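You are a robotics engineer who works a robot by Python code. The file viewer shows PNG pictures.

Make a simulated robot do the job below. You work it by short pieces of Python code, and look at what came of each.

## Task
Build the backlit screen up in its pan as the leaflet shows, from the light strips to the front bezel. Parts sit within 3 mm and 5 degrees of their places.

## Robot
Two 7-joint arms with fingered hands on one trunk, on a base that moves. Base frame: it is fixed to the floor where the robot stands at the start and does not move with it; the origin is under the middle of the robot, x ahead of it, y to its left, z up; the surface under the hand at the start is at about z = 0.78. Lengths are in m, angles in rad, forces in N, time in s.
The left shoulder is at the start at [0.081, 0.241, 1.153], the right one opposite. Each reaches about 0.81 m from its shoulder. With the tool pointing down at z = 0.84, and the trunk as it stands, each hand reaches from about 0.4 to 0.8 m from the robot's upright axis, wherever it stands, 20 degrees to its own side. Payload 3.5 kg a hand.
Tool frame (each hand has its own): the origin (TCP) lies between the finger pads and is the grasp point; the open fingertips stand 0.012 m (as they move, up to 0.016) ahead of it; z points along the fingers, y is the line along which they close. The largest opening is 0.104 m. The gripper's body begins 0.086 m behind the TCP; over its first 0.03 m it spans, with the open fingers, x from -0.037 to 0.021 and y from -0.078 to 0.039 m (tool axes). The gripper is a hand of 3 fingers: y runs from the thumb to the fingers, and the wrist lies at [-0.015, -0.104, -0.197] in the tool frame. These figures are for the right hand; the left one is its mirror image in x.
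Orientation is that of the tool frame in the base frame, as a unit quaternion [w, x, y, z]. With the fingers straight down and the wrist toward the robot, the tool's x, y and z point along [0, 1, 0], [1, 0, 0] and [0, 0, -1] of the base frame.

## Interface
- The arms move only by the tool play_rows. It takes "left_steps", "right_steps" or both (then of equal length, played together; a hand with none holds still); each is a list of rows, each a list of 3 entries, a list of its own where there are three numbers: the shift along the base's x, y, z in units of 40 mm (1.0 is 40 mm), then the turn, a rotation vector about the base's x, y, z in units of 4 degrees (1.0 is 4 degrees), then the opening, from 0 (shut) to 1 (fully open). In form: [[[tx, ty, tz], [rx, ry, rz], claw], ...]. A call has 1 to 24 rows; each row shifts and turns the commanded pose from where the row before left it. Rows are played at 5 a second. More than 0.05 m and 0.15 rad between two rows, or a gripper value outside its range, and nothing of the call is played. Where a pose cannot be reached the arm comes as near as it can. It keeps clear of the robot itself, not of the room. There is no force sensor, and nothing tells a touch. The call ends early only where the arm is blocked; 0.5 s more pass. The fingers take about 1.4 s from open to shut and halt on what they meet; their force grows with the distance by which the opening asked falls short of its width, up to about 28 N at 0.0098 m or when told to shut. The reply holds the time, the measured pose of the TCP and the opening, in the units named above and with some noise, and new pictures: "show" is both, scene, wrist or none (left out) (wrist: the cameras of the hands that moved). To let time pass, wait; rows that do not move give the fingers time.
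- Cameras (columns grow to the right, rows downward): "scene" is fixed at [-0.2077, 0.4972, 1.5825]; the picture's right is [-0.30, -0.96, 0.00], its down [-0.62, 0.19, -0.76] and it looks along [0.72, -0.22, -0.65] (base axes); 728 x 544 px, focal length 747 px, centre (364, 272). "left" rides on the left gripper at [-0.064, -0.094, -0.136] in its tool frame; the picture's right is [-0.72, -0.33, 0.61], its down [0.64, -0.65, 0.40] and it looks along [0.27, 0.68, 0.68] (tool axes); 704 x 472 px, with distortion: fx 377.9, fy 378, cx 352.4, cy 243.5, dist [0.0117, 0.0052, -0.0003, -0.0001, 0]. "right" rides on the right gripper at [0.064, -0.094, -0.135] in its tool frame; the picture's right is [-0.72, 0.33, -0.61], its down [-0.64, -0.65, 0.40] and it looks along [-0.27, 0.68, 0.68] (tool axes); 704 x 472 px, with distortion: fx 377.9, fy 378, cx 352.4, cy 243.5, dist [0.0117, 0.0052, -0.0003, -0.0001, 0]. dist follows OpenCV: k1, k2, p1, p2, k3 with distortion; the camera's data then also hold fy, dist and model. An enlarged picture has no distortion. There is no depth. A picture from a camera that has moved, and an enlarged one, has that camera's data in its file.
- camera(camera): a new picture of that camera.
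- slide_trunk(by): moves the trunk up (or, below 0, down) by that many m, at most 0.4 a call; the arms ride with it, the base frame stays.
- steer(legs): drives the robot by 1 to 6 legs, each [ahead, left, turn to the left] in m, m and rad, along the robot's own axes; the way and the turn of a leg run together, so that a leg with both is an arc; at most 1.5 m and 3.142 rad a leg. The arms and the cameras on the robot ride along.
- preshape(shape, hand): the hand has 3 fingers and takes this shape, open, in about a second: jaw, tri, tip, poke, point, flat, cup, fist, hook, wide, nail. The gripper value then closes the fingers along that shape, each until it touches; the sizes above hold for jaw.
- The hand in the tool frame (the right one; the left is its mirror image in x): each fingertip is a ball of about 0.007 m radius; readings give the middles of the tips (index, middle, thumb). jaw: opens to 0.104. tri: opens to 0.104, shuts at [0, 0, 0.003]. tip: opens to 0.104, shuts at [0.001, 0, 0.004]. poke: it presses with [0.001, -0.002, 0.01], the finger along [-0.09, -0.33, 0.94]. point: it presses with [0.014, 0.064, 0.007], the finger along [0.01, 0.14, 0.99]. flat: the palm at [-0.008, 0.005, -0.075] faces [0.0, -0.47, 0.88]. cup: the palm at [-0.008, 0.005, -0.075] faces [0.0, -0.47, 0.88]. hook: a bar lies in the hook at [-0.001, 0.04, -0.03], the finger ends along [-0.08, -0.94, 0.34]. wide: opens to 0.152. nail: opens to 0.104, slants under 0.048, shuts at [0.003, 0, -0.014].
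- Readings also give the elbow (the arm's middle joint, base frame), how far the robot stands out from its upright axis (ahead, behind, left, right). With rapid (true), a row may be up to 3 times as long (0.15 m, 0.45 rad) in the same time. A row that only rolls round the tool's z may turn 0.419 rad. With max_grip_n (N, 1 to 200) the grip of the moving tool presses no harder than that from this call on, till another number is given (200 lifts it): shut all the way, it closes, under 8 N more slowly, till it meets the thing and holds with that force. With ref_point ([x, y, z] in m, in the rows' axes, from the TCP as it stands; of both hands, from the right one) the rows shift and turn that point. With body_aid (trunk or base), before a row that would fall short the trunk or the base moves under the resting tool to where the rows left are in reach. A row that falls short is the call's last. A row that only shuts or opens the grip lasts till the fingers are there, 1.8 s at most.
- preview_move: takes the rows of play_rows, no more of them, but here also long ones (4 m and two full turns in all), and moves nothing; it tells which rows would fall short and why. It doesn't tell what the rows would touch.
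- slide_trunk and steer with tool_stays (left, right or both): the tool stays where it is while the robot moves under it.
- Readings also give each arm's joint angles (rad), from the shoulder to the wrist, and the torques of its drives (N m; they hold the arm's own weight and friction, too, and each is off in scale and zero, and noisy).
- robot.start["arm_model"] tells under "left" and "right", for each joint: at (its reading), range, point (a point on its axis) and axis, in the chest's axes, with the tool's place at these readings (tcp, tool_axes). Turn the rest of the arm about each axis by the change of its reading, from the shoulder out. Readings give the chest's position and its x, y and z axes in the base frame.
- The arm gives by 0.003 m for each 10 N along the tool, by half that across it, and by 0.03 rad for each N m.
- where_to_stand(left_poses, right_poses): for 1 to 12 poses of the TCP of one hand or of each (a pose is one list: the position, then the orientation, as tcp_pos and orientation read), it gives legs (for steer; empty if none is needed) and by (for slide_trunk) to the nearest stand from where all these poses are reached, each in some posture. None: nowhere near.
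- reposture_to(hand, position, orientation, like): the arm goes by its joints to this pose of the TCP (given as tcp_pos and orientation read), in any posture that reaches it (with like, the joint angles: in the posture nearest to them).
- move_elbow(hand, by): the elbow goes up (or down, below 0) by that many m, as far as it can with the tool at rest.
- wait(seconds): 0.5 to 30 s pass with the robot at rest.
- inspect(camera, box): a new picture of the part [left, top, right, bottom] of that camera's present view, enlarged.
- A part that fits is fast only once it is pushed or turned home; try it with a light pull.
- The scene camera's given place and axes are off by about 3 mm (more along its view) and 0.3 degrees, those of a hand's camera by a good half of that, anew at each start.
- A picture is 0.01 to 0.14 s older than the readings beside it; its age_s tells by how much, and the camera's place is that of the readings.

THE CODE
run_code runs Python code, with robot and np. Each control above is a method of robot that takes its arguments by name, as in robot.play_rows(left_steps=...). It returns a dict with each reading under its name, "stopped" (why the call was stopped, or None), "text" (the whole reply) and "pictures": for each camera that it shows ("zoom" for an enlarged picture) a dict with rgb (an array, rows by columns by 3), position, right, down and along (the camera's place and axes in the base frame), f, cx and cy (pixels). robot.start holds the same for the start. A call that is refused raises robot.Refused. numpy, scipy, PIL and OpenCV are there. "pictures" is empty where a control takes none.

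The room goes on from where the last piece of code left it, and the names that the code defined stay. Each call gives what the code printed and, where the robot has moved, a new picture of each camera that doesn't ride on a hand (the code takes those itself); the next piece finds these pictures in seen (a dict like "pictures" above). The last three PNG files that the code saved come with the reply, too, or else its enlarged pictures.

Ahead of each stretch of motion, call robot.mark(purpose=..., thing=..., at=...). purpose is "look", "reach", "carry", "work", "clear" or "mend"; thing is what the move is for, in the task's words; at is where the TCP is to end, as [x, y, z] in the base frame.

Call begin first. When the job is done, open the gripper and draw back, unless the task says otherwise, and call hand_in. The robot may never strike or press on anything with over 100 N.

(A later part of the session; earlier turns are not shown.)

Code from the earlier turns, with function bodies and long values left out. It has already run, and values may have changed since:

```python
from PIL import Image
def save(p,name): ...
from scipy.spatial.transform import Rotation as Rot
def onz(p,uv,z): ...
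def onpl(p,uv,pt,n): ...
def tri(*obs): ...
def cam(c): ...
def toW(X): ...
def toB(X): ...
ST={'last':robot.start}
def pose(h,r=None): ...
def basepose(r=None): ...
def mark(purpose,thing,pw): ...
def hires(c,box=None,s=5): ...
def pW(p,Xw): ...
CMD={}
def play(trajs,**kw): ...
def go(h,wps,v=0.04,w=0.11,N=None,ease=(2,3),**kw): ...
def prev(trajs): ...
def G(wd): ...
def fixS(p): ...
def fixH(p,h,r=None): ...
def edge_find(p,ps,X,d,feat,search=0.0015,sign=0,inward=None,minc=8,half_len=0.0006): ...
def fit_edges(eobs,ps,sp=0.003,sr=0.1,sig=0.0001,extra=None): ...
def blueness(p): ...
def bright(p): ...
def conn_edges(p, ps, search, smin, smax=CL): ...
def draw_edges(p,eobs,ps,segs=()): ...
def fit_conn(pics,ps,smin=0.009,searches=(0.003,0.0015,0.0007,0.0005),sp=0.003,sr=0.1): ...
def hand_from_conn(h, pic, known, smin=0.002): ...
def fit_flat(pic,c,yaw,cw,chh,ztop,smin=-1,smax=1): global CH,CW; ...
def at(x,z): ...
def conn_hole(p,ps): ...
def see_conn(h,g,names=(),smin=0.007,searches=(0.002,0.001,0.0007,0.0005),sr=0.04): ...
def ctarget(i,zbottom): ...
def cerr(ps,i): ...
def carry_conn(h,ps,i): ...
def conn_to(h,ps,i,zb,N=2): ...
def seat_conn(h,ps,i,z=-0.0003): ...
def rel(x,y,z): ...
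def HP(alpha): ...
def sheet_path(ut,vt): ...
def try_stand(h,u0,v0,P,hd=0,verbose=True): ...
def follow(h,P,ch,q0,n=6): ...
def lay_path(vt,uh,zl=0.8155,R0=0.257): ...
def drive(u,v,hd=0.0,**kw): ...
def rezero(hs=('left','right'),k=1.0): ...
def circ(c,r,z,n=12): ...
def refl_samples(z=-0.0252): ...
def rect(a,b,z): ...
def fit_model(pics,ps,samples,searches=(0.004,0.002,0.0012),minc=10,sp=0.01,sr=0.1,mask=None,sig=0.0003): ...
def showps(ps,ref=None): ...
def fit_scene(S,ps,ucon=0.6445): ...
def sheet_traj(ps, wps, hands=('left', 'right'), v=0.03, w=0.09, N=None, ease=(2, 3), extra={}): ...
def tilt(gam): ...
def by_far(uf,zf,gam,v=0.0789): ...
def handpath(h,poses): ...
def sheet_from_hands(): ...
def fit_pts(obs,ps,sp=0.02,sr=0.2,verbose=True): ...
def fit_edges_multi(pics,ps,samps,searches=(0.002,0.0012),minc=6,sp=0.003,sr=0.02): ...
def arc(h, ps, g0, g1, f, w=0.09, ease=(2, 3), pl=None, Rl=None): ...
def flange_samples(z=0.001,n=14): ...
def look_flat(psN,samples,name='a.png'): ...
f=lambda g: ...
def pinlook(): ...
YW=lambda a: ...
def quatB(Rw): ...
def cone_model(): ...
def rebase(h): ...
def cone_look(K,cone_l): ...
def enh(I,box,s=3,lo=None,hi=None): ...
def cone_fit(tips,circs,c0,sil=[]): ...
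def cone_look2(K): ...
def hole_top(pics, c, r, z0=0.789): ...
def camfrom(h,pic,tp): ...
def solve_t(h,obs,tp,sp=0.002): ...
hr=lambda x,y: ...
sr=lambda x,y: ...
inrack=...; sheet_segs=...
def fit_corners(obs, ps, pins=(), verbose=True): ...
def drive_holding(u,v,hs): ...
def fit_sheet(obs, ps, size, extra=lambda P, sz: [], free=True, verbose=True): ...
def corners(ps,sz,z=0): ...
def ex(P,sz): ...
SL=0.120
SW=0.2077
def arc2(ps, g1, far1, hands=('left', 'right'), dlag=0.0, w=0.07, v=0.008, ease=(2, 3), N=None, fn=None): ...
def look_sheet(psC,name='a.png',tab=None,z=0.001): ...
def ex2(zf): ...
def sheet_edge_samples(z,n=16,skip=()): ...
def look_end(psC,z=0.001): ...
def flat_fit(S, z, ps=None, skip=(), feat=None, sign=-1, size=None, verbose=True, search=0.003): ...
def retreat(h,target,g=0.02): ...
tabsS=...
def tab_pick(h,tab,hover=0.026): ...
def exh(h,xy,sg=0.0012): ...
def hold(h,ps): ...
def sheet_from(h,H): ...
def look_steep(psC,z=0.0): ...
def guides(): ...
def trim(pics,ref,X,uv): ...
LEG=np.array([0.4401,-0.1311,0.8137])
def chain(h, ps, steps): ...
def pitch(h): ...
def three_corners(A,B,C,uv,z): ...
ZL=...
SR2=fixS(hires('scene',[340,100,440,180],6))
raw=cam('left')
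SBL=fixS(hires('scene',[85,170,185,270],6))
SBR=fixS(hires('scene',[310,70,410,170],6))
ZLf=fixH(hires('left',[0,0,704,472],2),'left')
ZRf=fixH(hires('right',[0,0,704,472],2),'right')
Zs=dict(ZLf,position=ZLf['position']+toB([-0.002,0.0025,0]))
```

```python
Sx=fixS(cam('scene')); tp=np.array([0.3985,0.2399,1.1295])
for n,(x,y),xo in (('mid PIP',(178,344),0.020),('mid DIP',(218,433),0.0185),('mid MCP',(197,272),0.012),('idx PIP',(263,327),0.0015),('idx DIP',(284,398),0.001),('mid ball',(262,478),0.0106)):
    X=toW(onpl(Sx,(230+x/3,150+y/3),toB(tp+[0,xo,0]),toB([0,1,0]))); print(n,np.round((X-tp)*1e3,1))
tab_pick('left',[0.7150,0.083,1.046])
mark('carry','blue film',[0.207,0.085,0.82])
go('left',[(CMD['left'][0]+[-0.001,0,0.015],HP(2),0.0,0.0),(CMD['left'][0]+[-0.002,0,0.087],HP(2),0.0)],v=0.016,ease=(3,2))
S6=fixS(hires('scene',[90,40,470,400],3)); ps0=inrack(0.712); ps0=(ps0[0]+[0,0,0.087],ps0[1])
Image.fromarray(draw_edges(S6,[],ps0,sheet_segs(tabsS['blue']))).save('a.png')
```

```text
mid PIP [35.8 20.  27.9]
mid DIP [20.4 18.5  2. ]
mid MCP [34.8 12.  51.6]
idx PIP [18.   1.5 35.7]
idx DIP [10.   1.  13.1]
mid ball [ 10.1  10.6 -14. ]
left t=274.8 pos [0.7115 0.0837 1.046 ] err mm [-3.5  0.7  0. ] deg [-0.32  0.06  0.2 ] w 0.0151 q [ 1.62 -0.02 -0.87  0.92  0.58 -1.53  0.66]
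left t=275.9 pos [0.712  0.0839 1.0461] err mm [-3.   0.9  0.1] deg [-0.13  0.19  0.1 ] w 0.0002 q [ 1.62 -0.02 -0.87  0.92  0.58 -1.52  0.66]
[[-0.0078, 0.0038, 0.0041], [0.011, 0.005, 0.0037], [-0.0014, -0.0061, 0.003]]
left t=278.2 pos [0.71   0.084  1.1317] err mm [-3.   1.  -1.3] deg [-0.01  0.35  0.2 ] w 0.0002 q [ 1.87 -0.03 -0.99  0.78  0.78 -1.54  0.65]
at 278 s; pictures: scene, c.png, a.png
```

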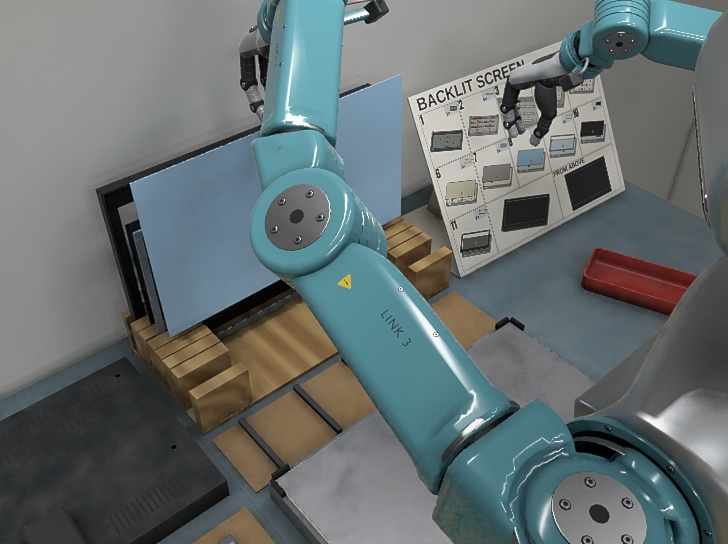

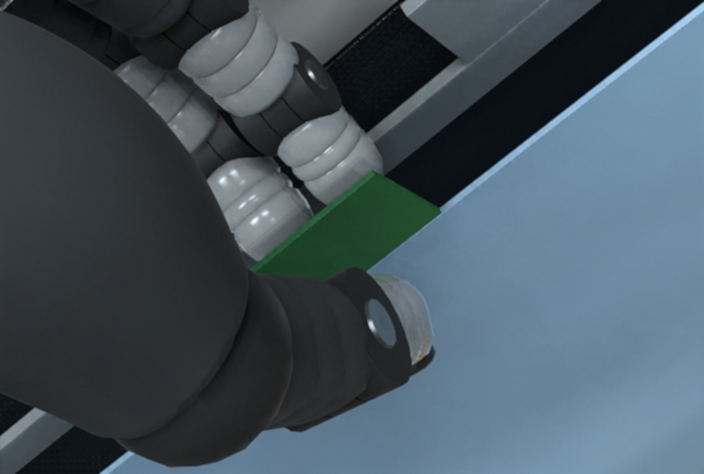

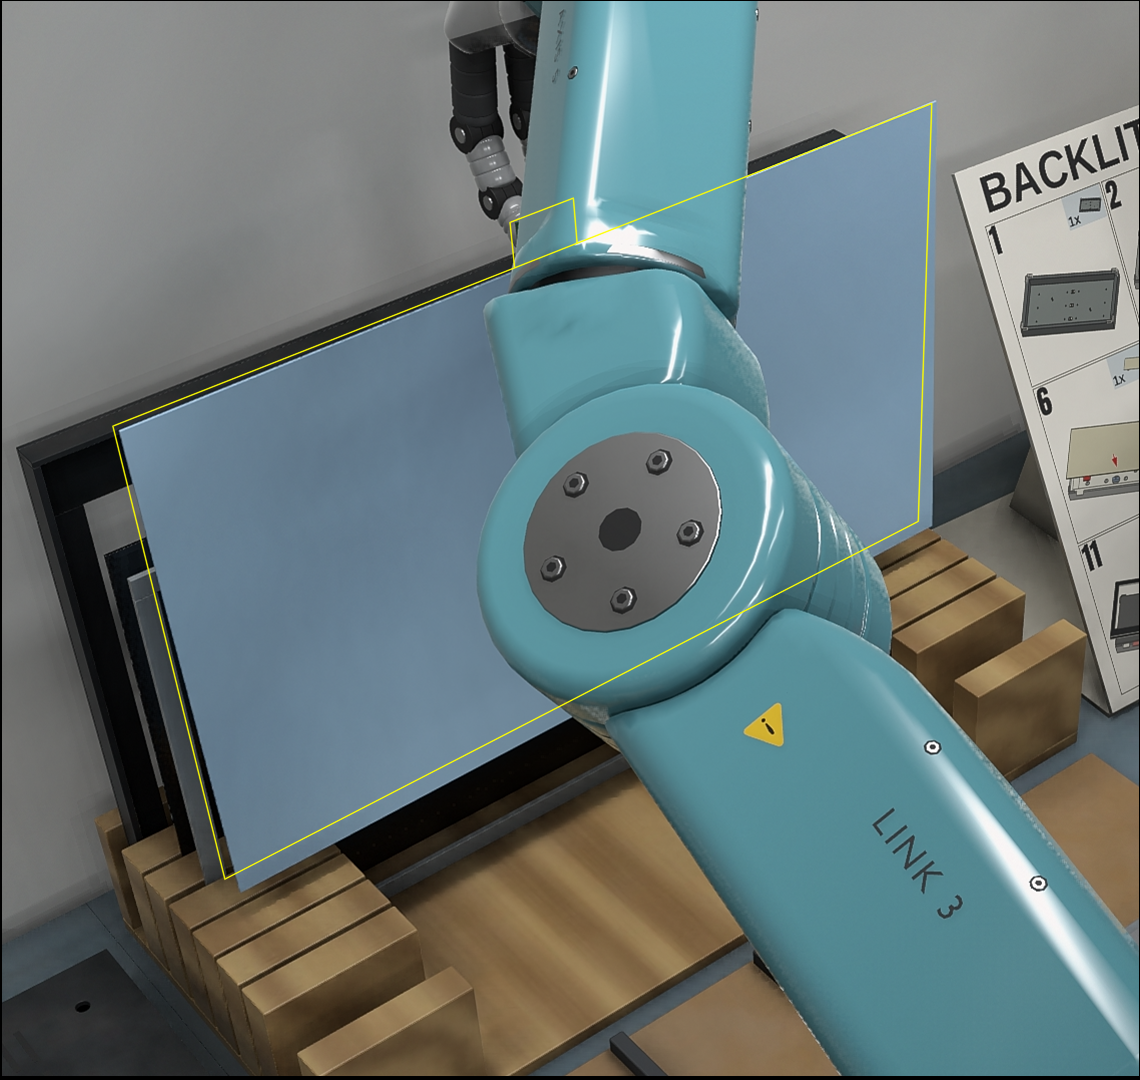

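```python
gB=(-0.1372,0.0062)
ps6,sz=fit_sheet([(S6,(-1,1,0),(119,430)),(S6,(-1,-1,0),(935,101)),(S6,(1,1,0),(241,891)),(S6,(1,-1,0),(932,526))],ps0,(SL,SW),exh('left',gB),free=False); corners(ps6,sz)
HG=hold('left',ps6)
drive_holding(-0.30,basepose()[1],('left',))
e=pose('left')[0]-CMD['left'][0]; print(e)
ps=sheet_from('left',HG); corners(ps,(SL,SW))
T,psC=sheet_traj(ps,[by_far(0.478,0.852,35)],hands=('left',),v=0.025,w=0.085)
o=prev(T); print(len(T['left']))
if 'every row' in o['text']:
    play(T); S7,ZR,A,B=look_steep(psC)
```

```text
res sigma [ 0.2 -0.1 -0.1  0.7 -0.3  0.3  0.3 -0.6 -0.8  1.4  0.1] size [0.12   0.2077]
   farL [0.7007 0.2842 0.8756]
   farR [ 0.7027 -0.1312  0.8772]
   nearL [0.7085 0.2852 1.1154]
   nearR [ 0.7105 -0.1302  1.117 ]
   tilt YXZ [91.87 -0.26 -0.23]
base [-0.2849  0.0398 -0.0035] t 280.6
left [0.3995 0.0783 1.1318] meas-cmd mm [-9.3  3.1 -1.2] [ 0.12 -0.26  0.24]
right [ 0.277  -0.2796  1.021 ] meas-cmd mm [-9.6  1.4  0.6] [-0.11 -0.05  0.06]
common shift mm [-6.3  2.1  0. ]
[-0.0042  0.0014 -0.0012]
   farL [0.3931 0.2782 0.8756]
   farR [ 0.3917 -0.1372  0.8772]
   nearL [0.4009 0.2791 1.1154]
   nearR [ 0.3995 -0.1363  1.117 ]
   tilt YXZ [91.87  0.2  -0.22]
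every row is in reach
left fingertips at the last pose, as now bent (base frame): [[0.277, 0.204, 1.063], [0.271, 0.22, 1.064], [0.267, 0.207, 1.059]]
11
left t=283.1 pos [0.3284 0.0857 1.063 ] err mm [-4.7  1.4 -1.1] deg [ 0.05 -0.1   0.18] w 0.0002 q [ 1.46  0.38 -1.26  1.94  0.08 -1.57  1.27]
at 283 s; pictures: scene, a.png, b.png, c.png
```

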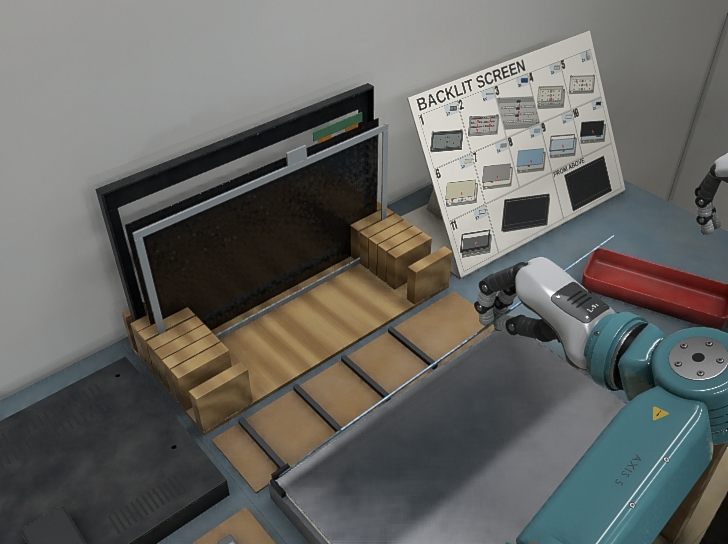

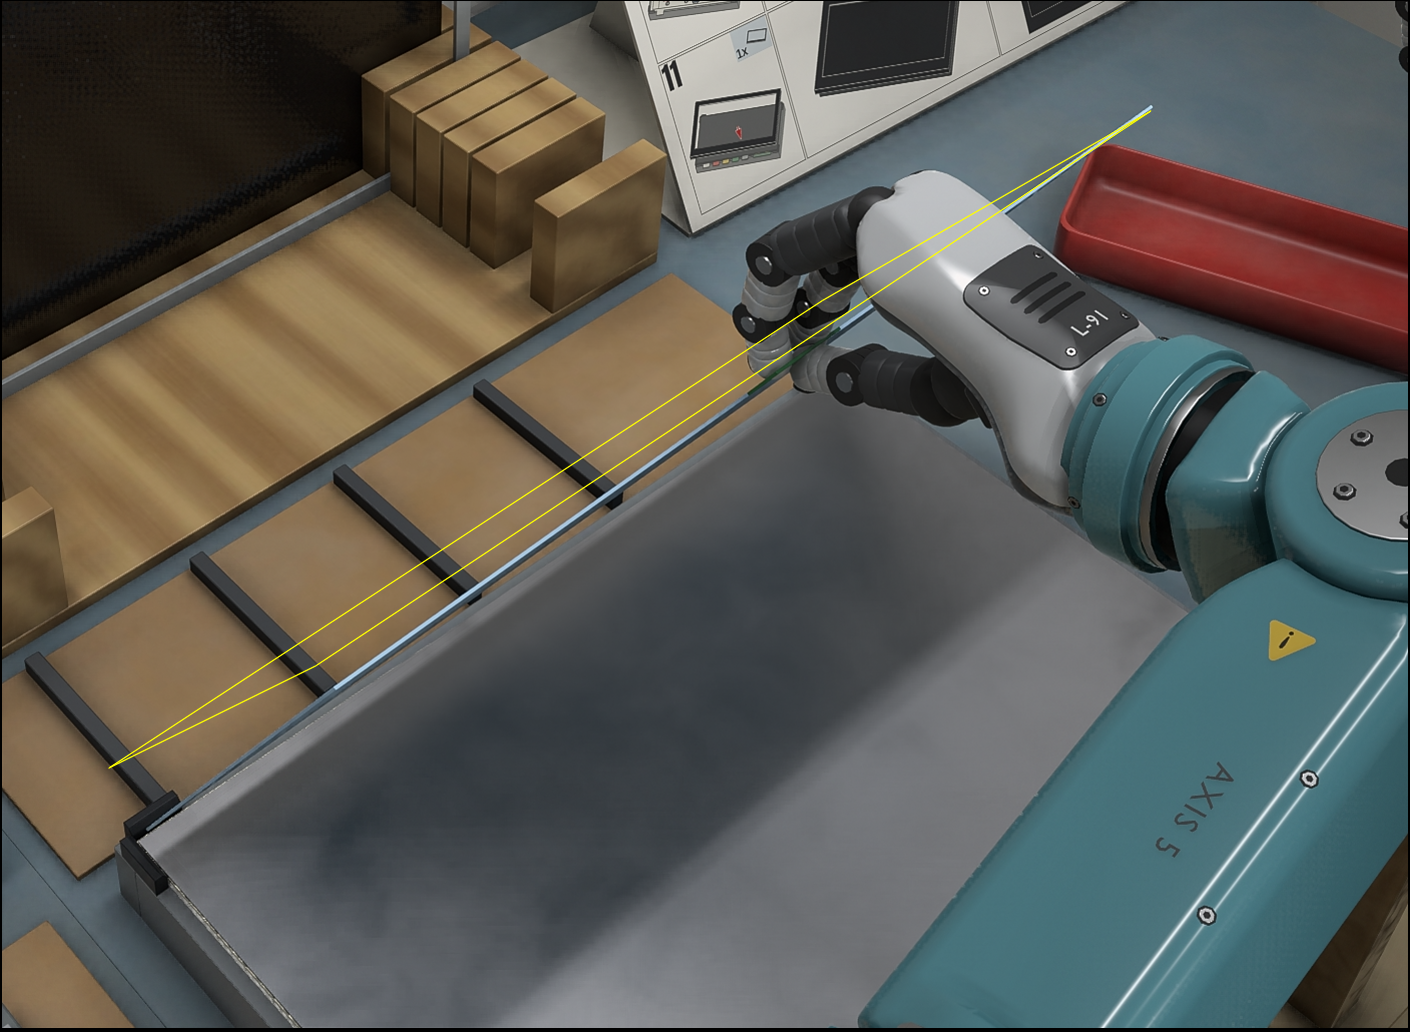

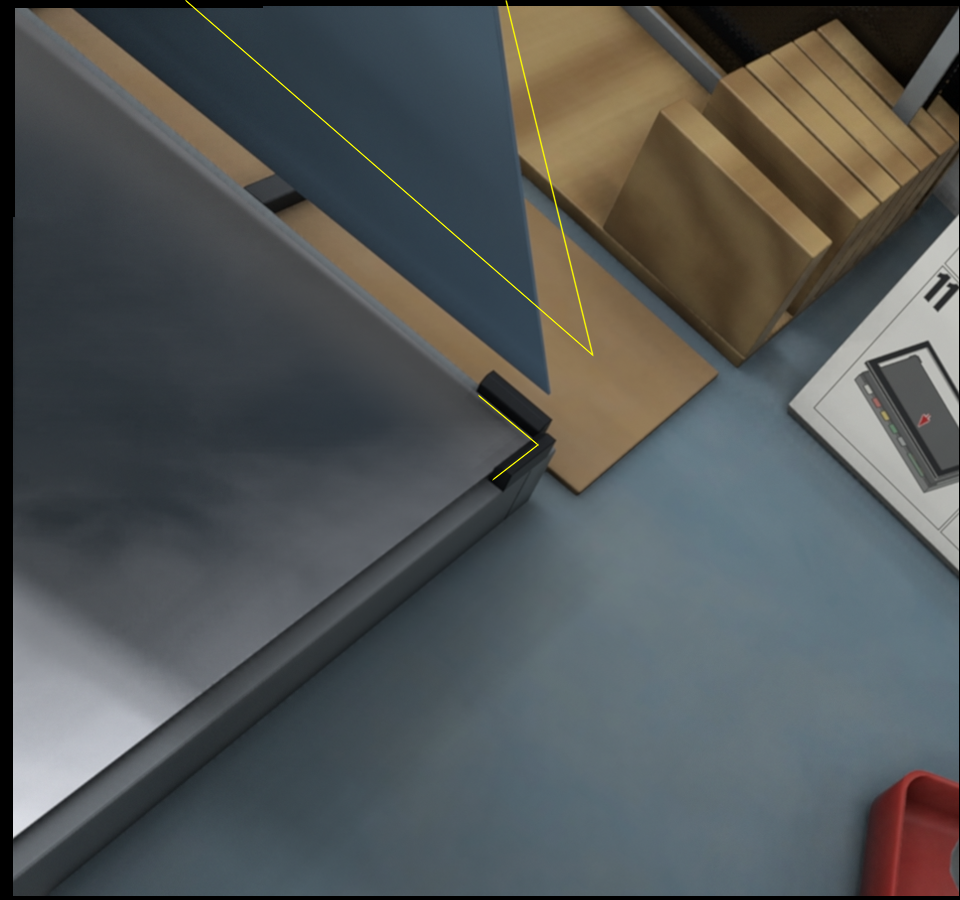

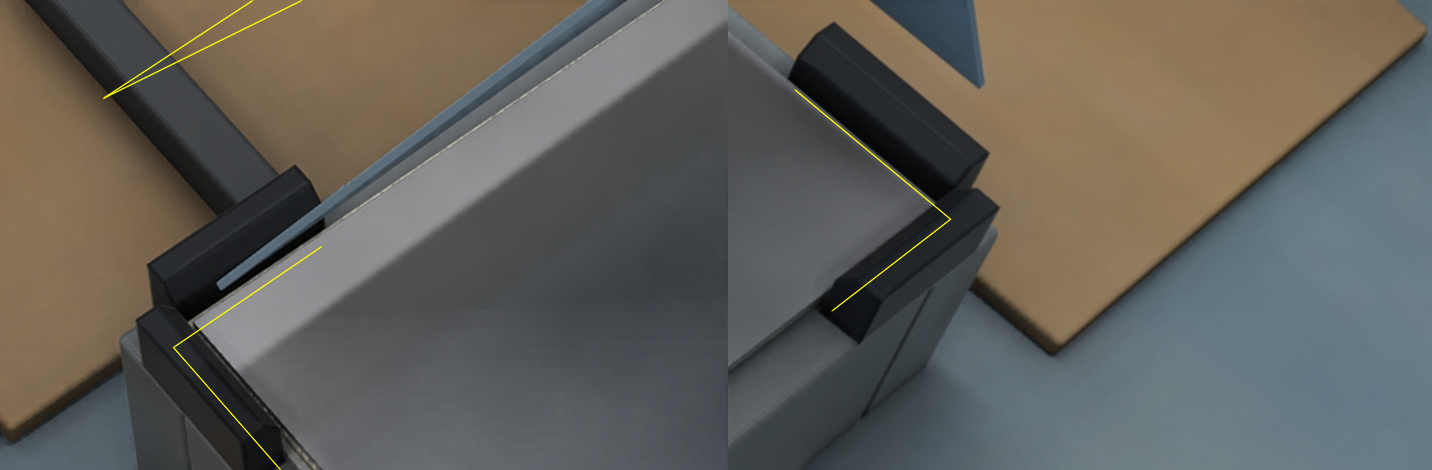

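```python
ZRt,Bt=trim([ZR,B],B,LEG,(819-728,308))
ps7,sz=fit_sheet([(A,(1,1,0),(219,287)),(S7,(-1,1,0),(335,688)),(S7,(-1,-1,0),(1151,107)),(Bt,(1,-1,0),(982-728,86))],psC,(SL,SW),exh('left',(-0.1378,0.0062),0.001),free=False); corners(ps7,sz)
print(ps7[1].T@(pose('left')[0]-ps7[0]),'sag',np.degrees(Rot.from_matrix(psC[1].T@ps7[1]).as_rotvec()))
Image.fromarray(draw_edges(ZRt,[],ps7,rect(SL,SW,0))).save('b.png')
```

```text
trim mrad [-3.7 -1.5]
res sigma [ 2.2 -0.9 -0.5 -0.2 -0.8  1.1 -0.5 -1.1  0.1  0.2  0.7] size [0.12   0.2077]
   farL [0.4532 0.2864 0.8381]
   farR [ 0.4618 -0.1289  0.8421]
   nearL [0.3322 0.2859 1.0453]
   nearR [ 0.3408 -0.1294  1.0494]
   tilt YXZ [59.72 -1.31  0.12]
[-0.1376  0.0075  0.0011] sag [-1.3022  4.7201  0.1741]
at 283 s; pictures: b.png
```

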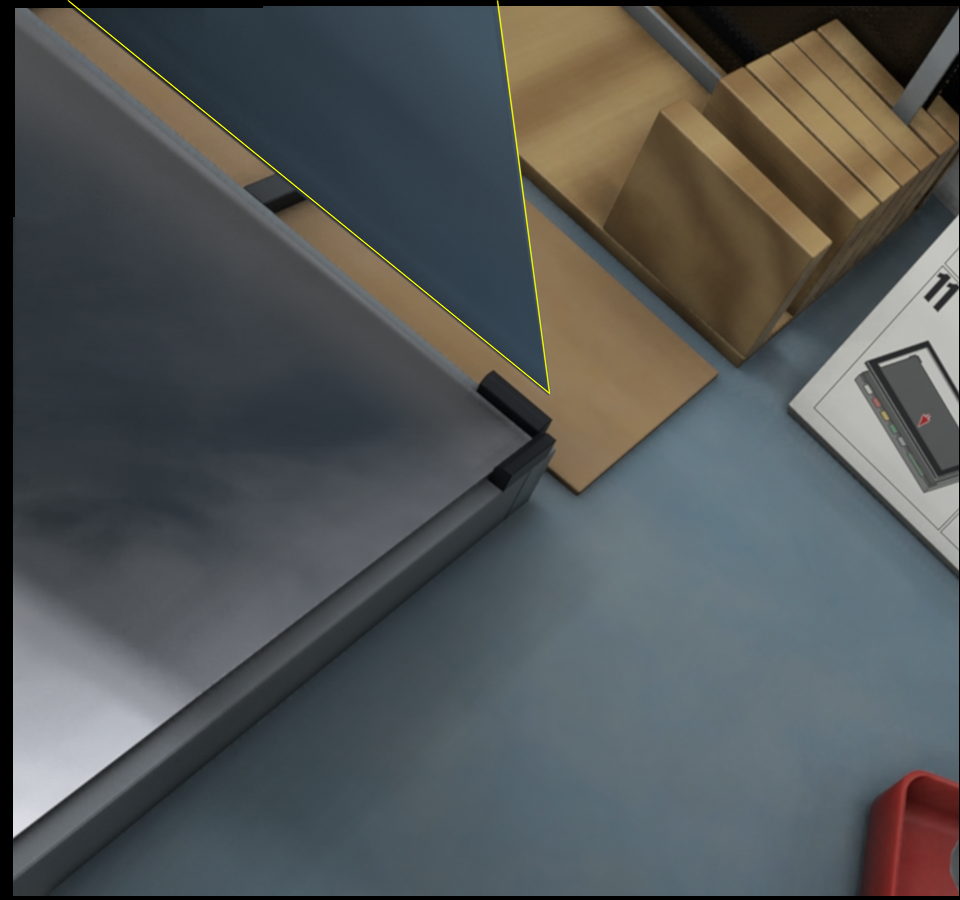

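```python
print(pitch('left'))
T,psC=chain('left',ps7,[dict(g1=30.3,far1=[0.4595,0.0789,0.828],N=3,ease=(1,0)),dict(g1=30.6,far1=[0.460,0.0789,0.8185],N=3,ease=(0,1)),dict(g1=73,far1=[0.4628,0.0789,0.8186],dlag=pitch('left')+(73-30.3)-73,w=0.075,ease=(1,3))])
o=prev(T); print(len(T['left']))
if 'every row' in o['text']:
    play(T); print(pitch('left')); S7,A,B=look_sheet(psC,z=0.0005)
```

```text
38.86568518700239
every row is in reach
left fingertips at the last pose, as now bent (base frame): [[0.172, 0.16, 0.901], [0.165, 0.176, 0.901], [0.166, 0.163, 0.893]]
18
left t=287.2 pos [0.2164 0.0866 0.8977] err mm [-3.   1.7 -1.2] deg [-0.13 -0.18  0.09] w 0.0002 q [ 0.99  0.39 -1.82  1.83 -1.17 -1.72  1.76]
73.02148413966584
at 287 s; pictures: scene, a.png, b.png
```

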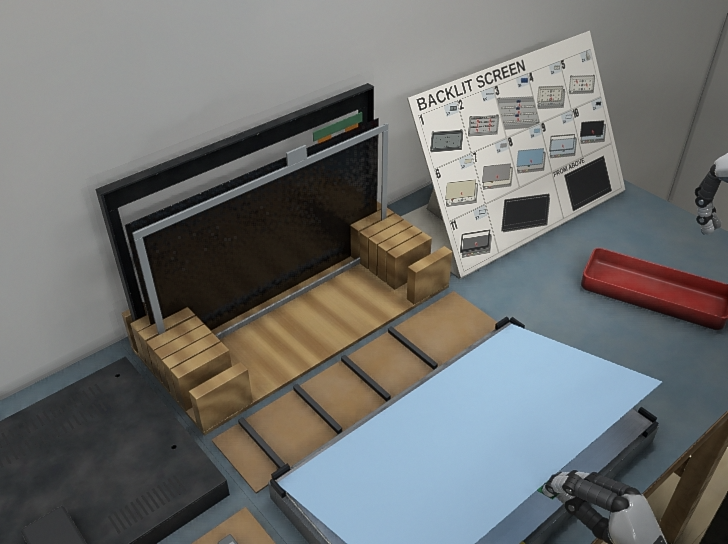

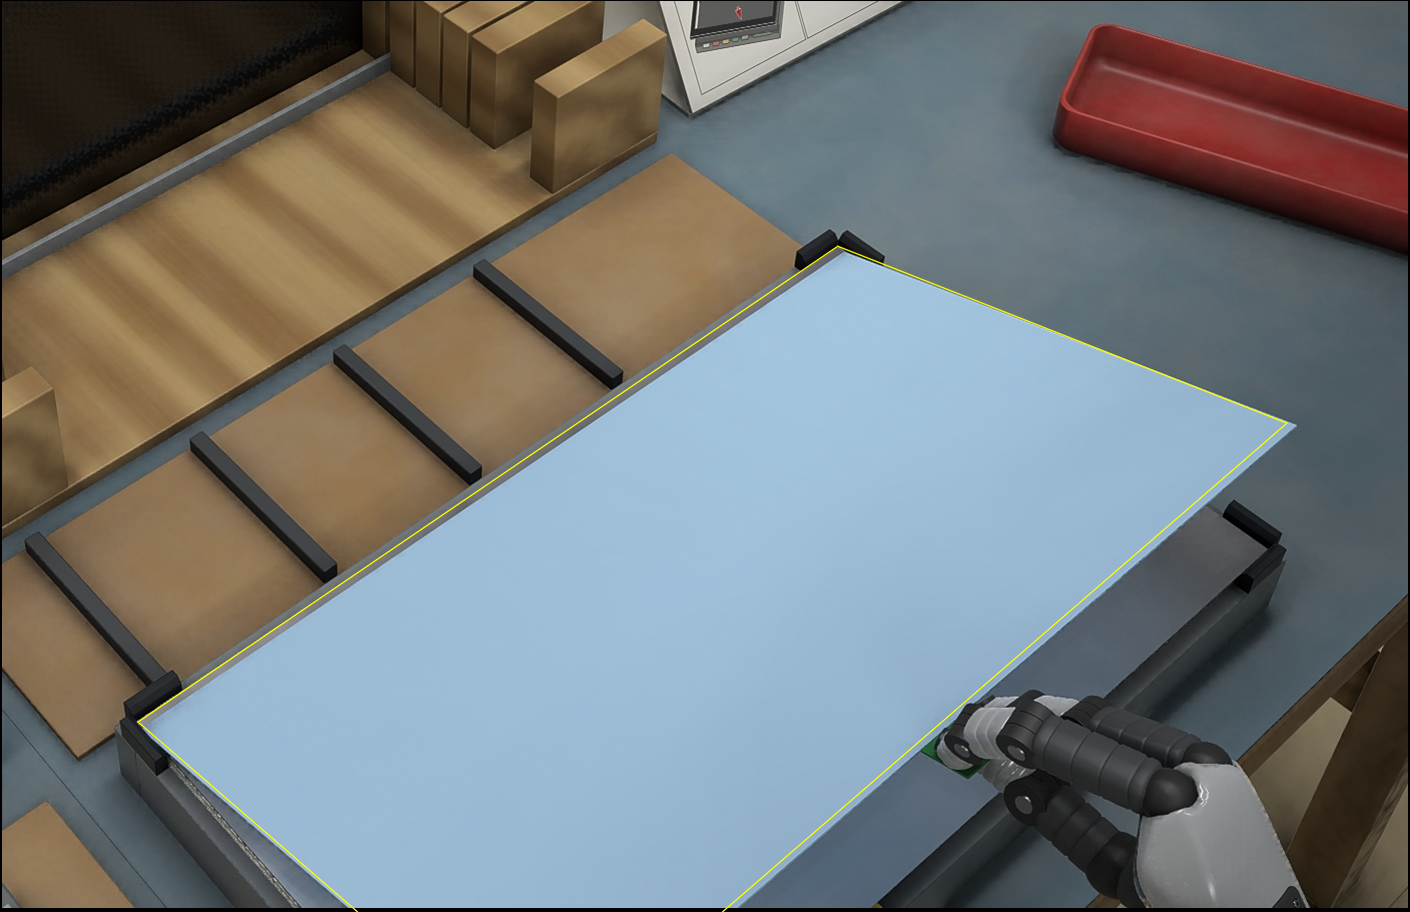

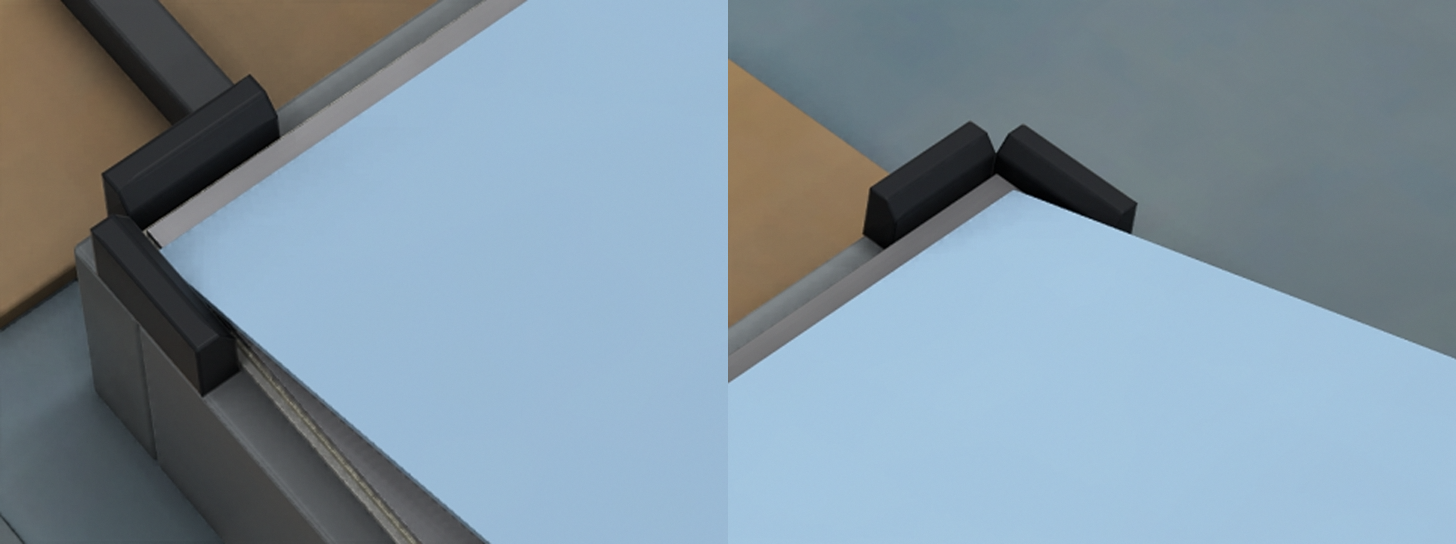

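```python
ps7,_=fit_sheet([(S7,(-1,-1,0.0005),(1296,425)),(A,(1,1,0.0005),(159,249)),(B,(1,-1,0.0005),(1014-728,190))],psC,(SL,SW),ex2(0.8187),free=False); corners(ps7,(SL,SW))
T,psC=arc2(ps7,87.9,[0.4628,0.0787,0.8187],hands=('left',),dlag=pitch('left')+(87.9-72.6)-76,v=0.005,w=0.05,ease=(1,3))
play(T)
S7,A,B,C,D=look_end(psC,z=0.0005)
```

```text
res sigma [-0.4 -0.1 -0.2  0.3  0.6 -0.3  0.3  0.4 -0.4] size [0.12   0.2077]
   farL [0.4592 0.287  0.8189]
   farR [ 0.4578 -0.1284  0.8185]
   nearL [0.2306 0.2877 0.8921]
   nearR [ 0.2292 -0.1277  0.8917]
   tilt YXZ [17.75  0.11 -0.16]
left t=289.3 pos [0.2076 0.0836 0.8315] err mm [-3.4 -0.   0.1] deg [-0.24 -0.41  0.19] w 0.0002 q [ 0.83  0.3  -1.81  1.52 -1.34 -1.71  1.95]
at 289 s; pictures: scene, a.png, b.png
```

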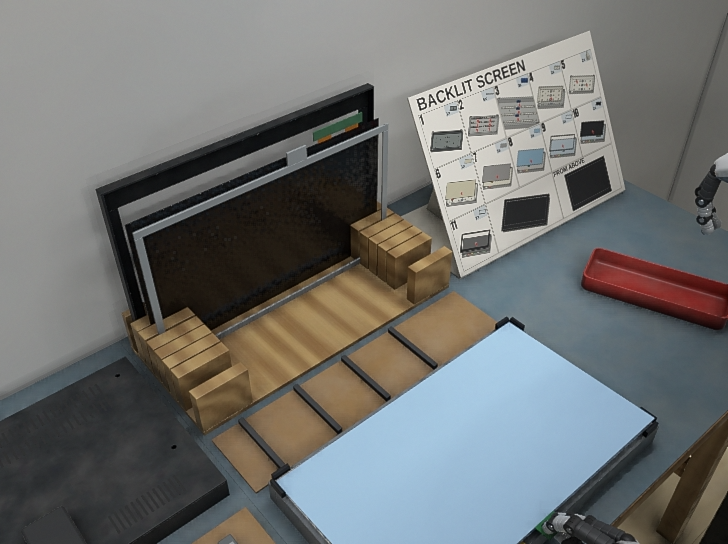

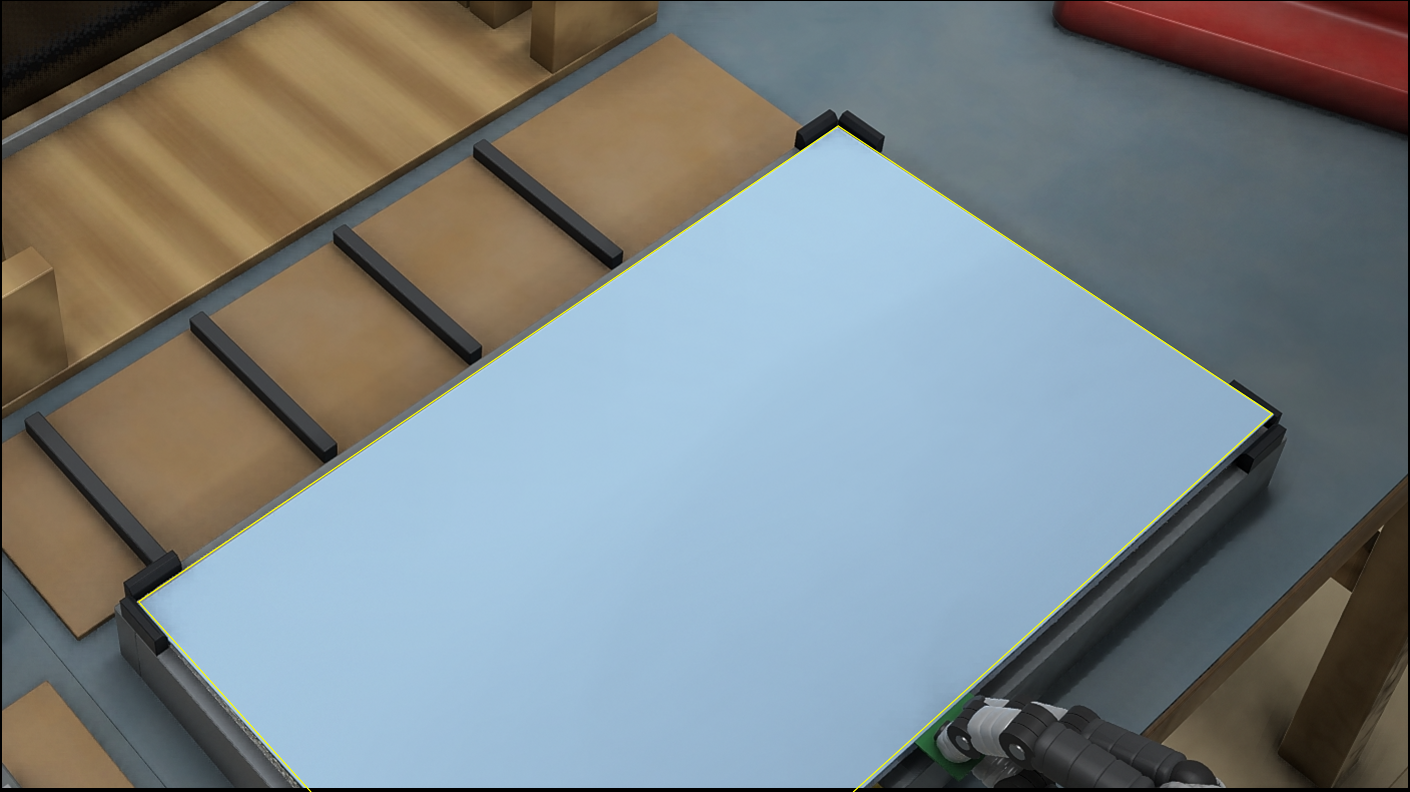

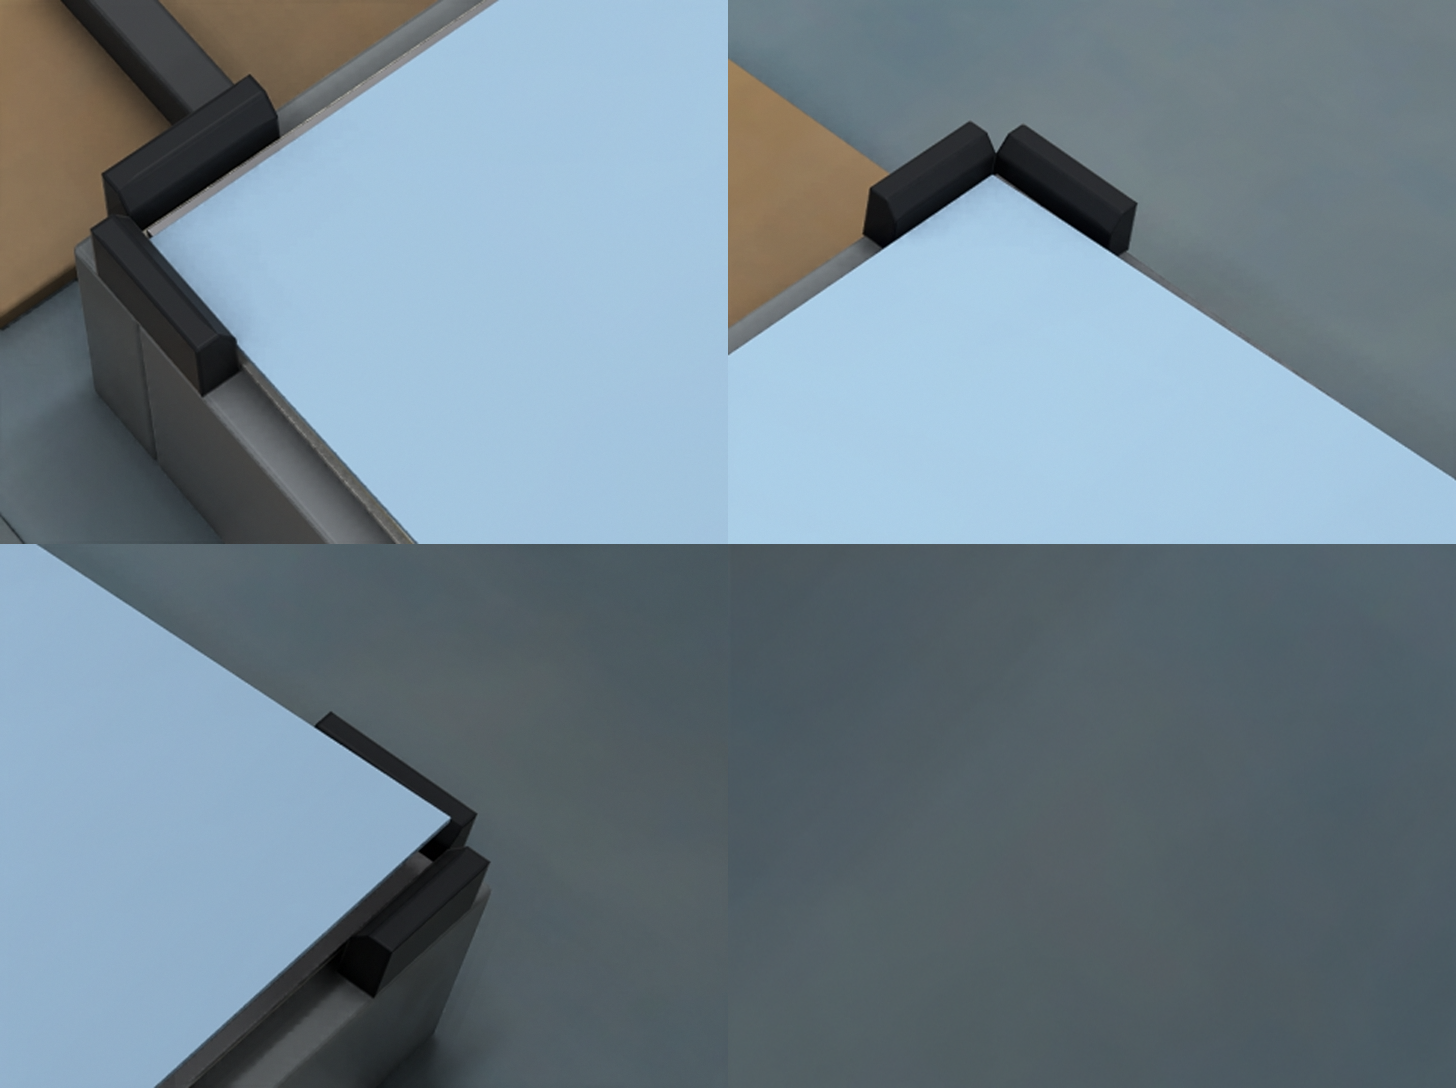

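```python
ps7,_=fit_sheet([(C,(-1,-1,0.0005),(451,818-544)),(A,(1,1,0.0005),(151,238)),(B,(1,-1,0.0005),(992-728,175))],psC,(SL,SW),ex2(0.8187),free=False); corners(ps7,(SL,SW))
T,psC=arc2(ps7,89.95,[0.4631,0.0789,0.8187],hands=('left',),dlag=2.1,v=0.005,w=0.02,ease=(1,2),fn=lambda s:min(1,2*s))
play(T); print(ST['last']['left_fingertips'])
p,R=CMD['left']; mark('clear','blue film',p+[-0.035,0,0.004])
play({'left':[(p,R,G(0.013))]})
S7,A,B,C,D=look_end(psC,z=0.0005)
im=np.asarray(S7['rgb']).astype(np.float32); xB=flat_fit(S7,0.8192,sign=-1,feat=im[...,2],search=0.002)
```

```text
res sigma [-1.1 -0.8 -0.5  0.6  1.6  0.2  1.3  0.8 -0.3] size [0.12   0.2077]
   farL [0.4612 0.287  0.8191]
   farR [ 0.4621 -0.1284  0.8186]
   nearL [0.2213 0.2865 0.8282]
   nearR [ 0.2223 -0.1289  0.8277]
   tilt YXZ [2.17 0.07 0.13]
left t=290.7 pos [0.2093 0.0837 0.8217] err mm [-2.8 -0.  -0.3] deg [-0.16 -0.57  0.25] w 0.0002 q [ 0.82  0.29 -1.81  1.48 -1.34 -1.71  1.98]
[[-0.0047, 0.0029, 0.0029], [0.0121, 0.0032, 0.0033], [0.0012, -0.0074, 0.0025]]
left t=292.1 pos [0.2098 0.0837 0.8216] err mm [-2.3 -0.1 -0.4] deg [-0.16 -0.27  0.21] w 0.0131 q [ 0.82  0.29 -1.8   1.48 -1.34 -1.71  1.98]
centre off mm [0.11 0.77] yaw deg 0.01 edge res mm {0: (0.11, 24), 1: (0.08, 24), 2: (0.34, 10), 3: (0.96, 15)}
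at 292 s; pictures: scene, a.png, b.png
```

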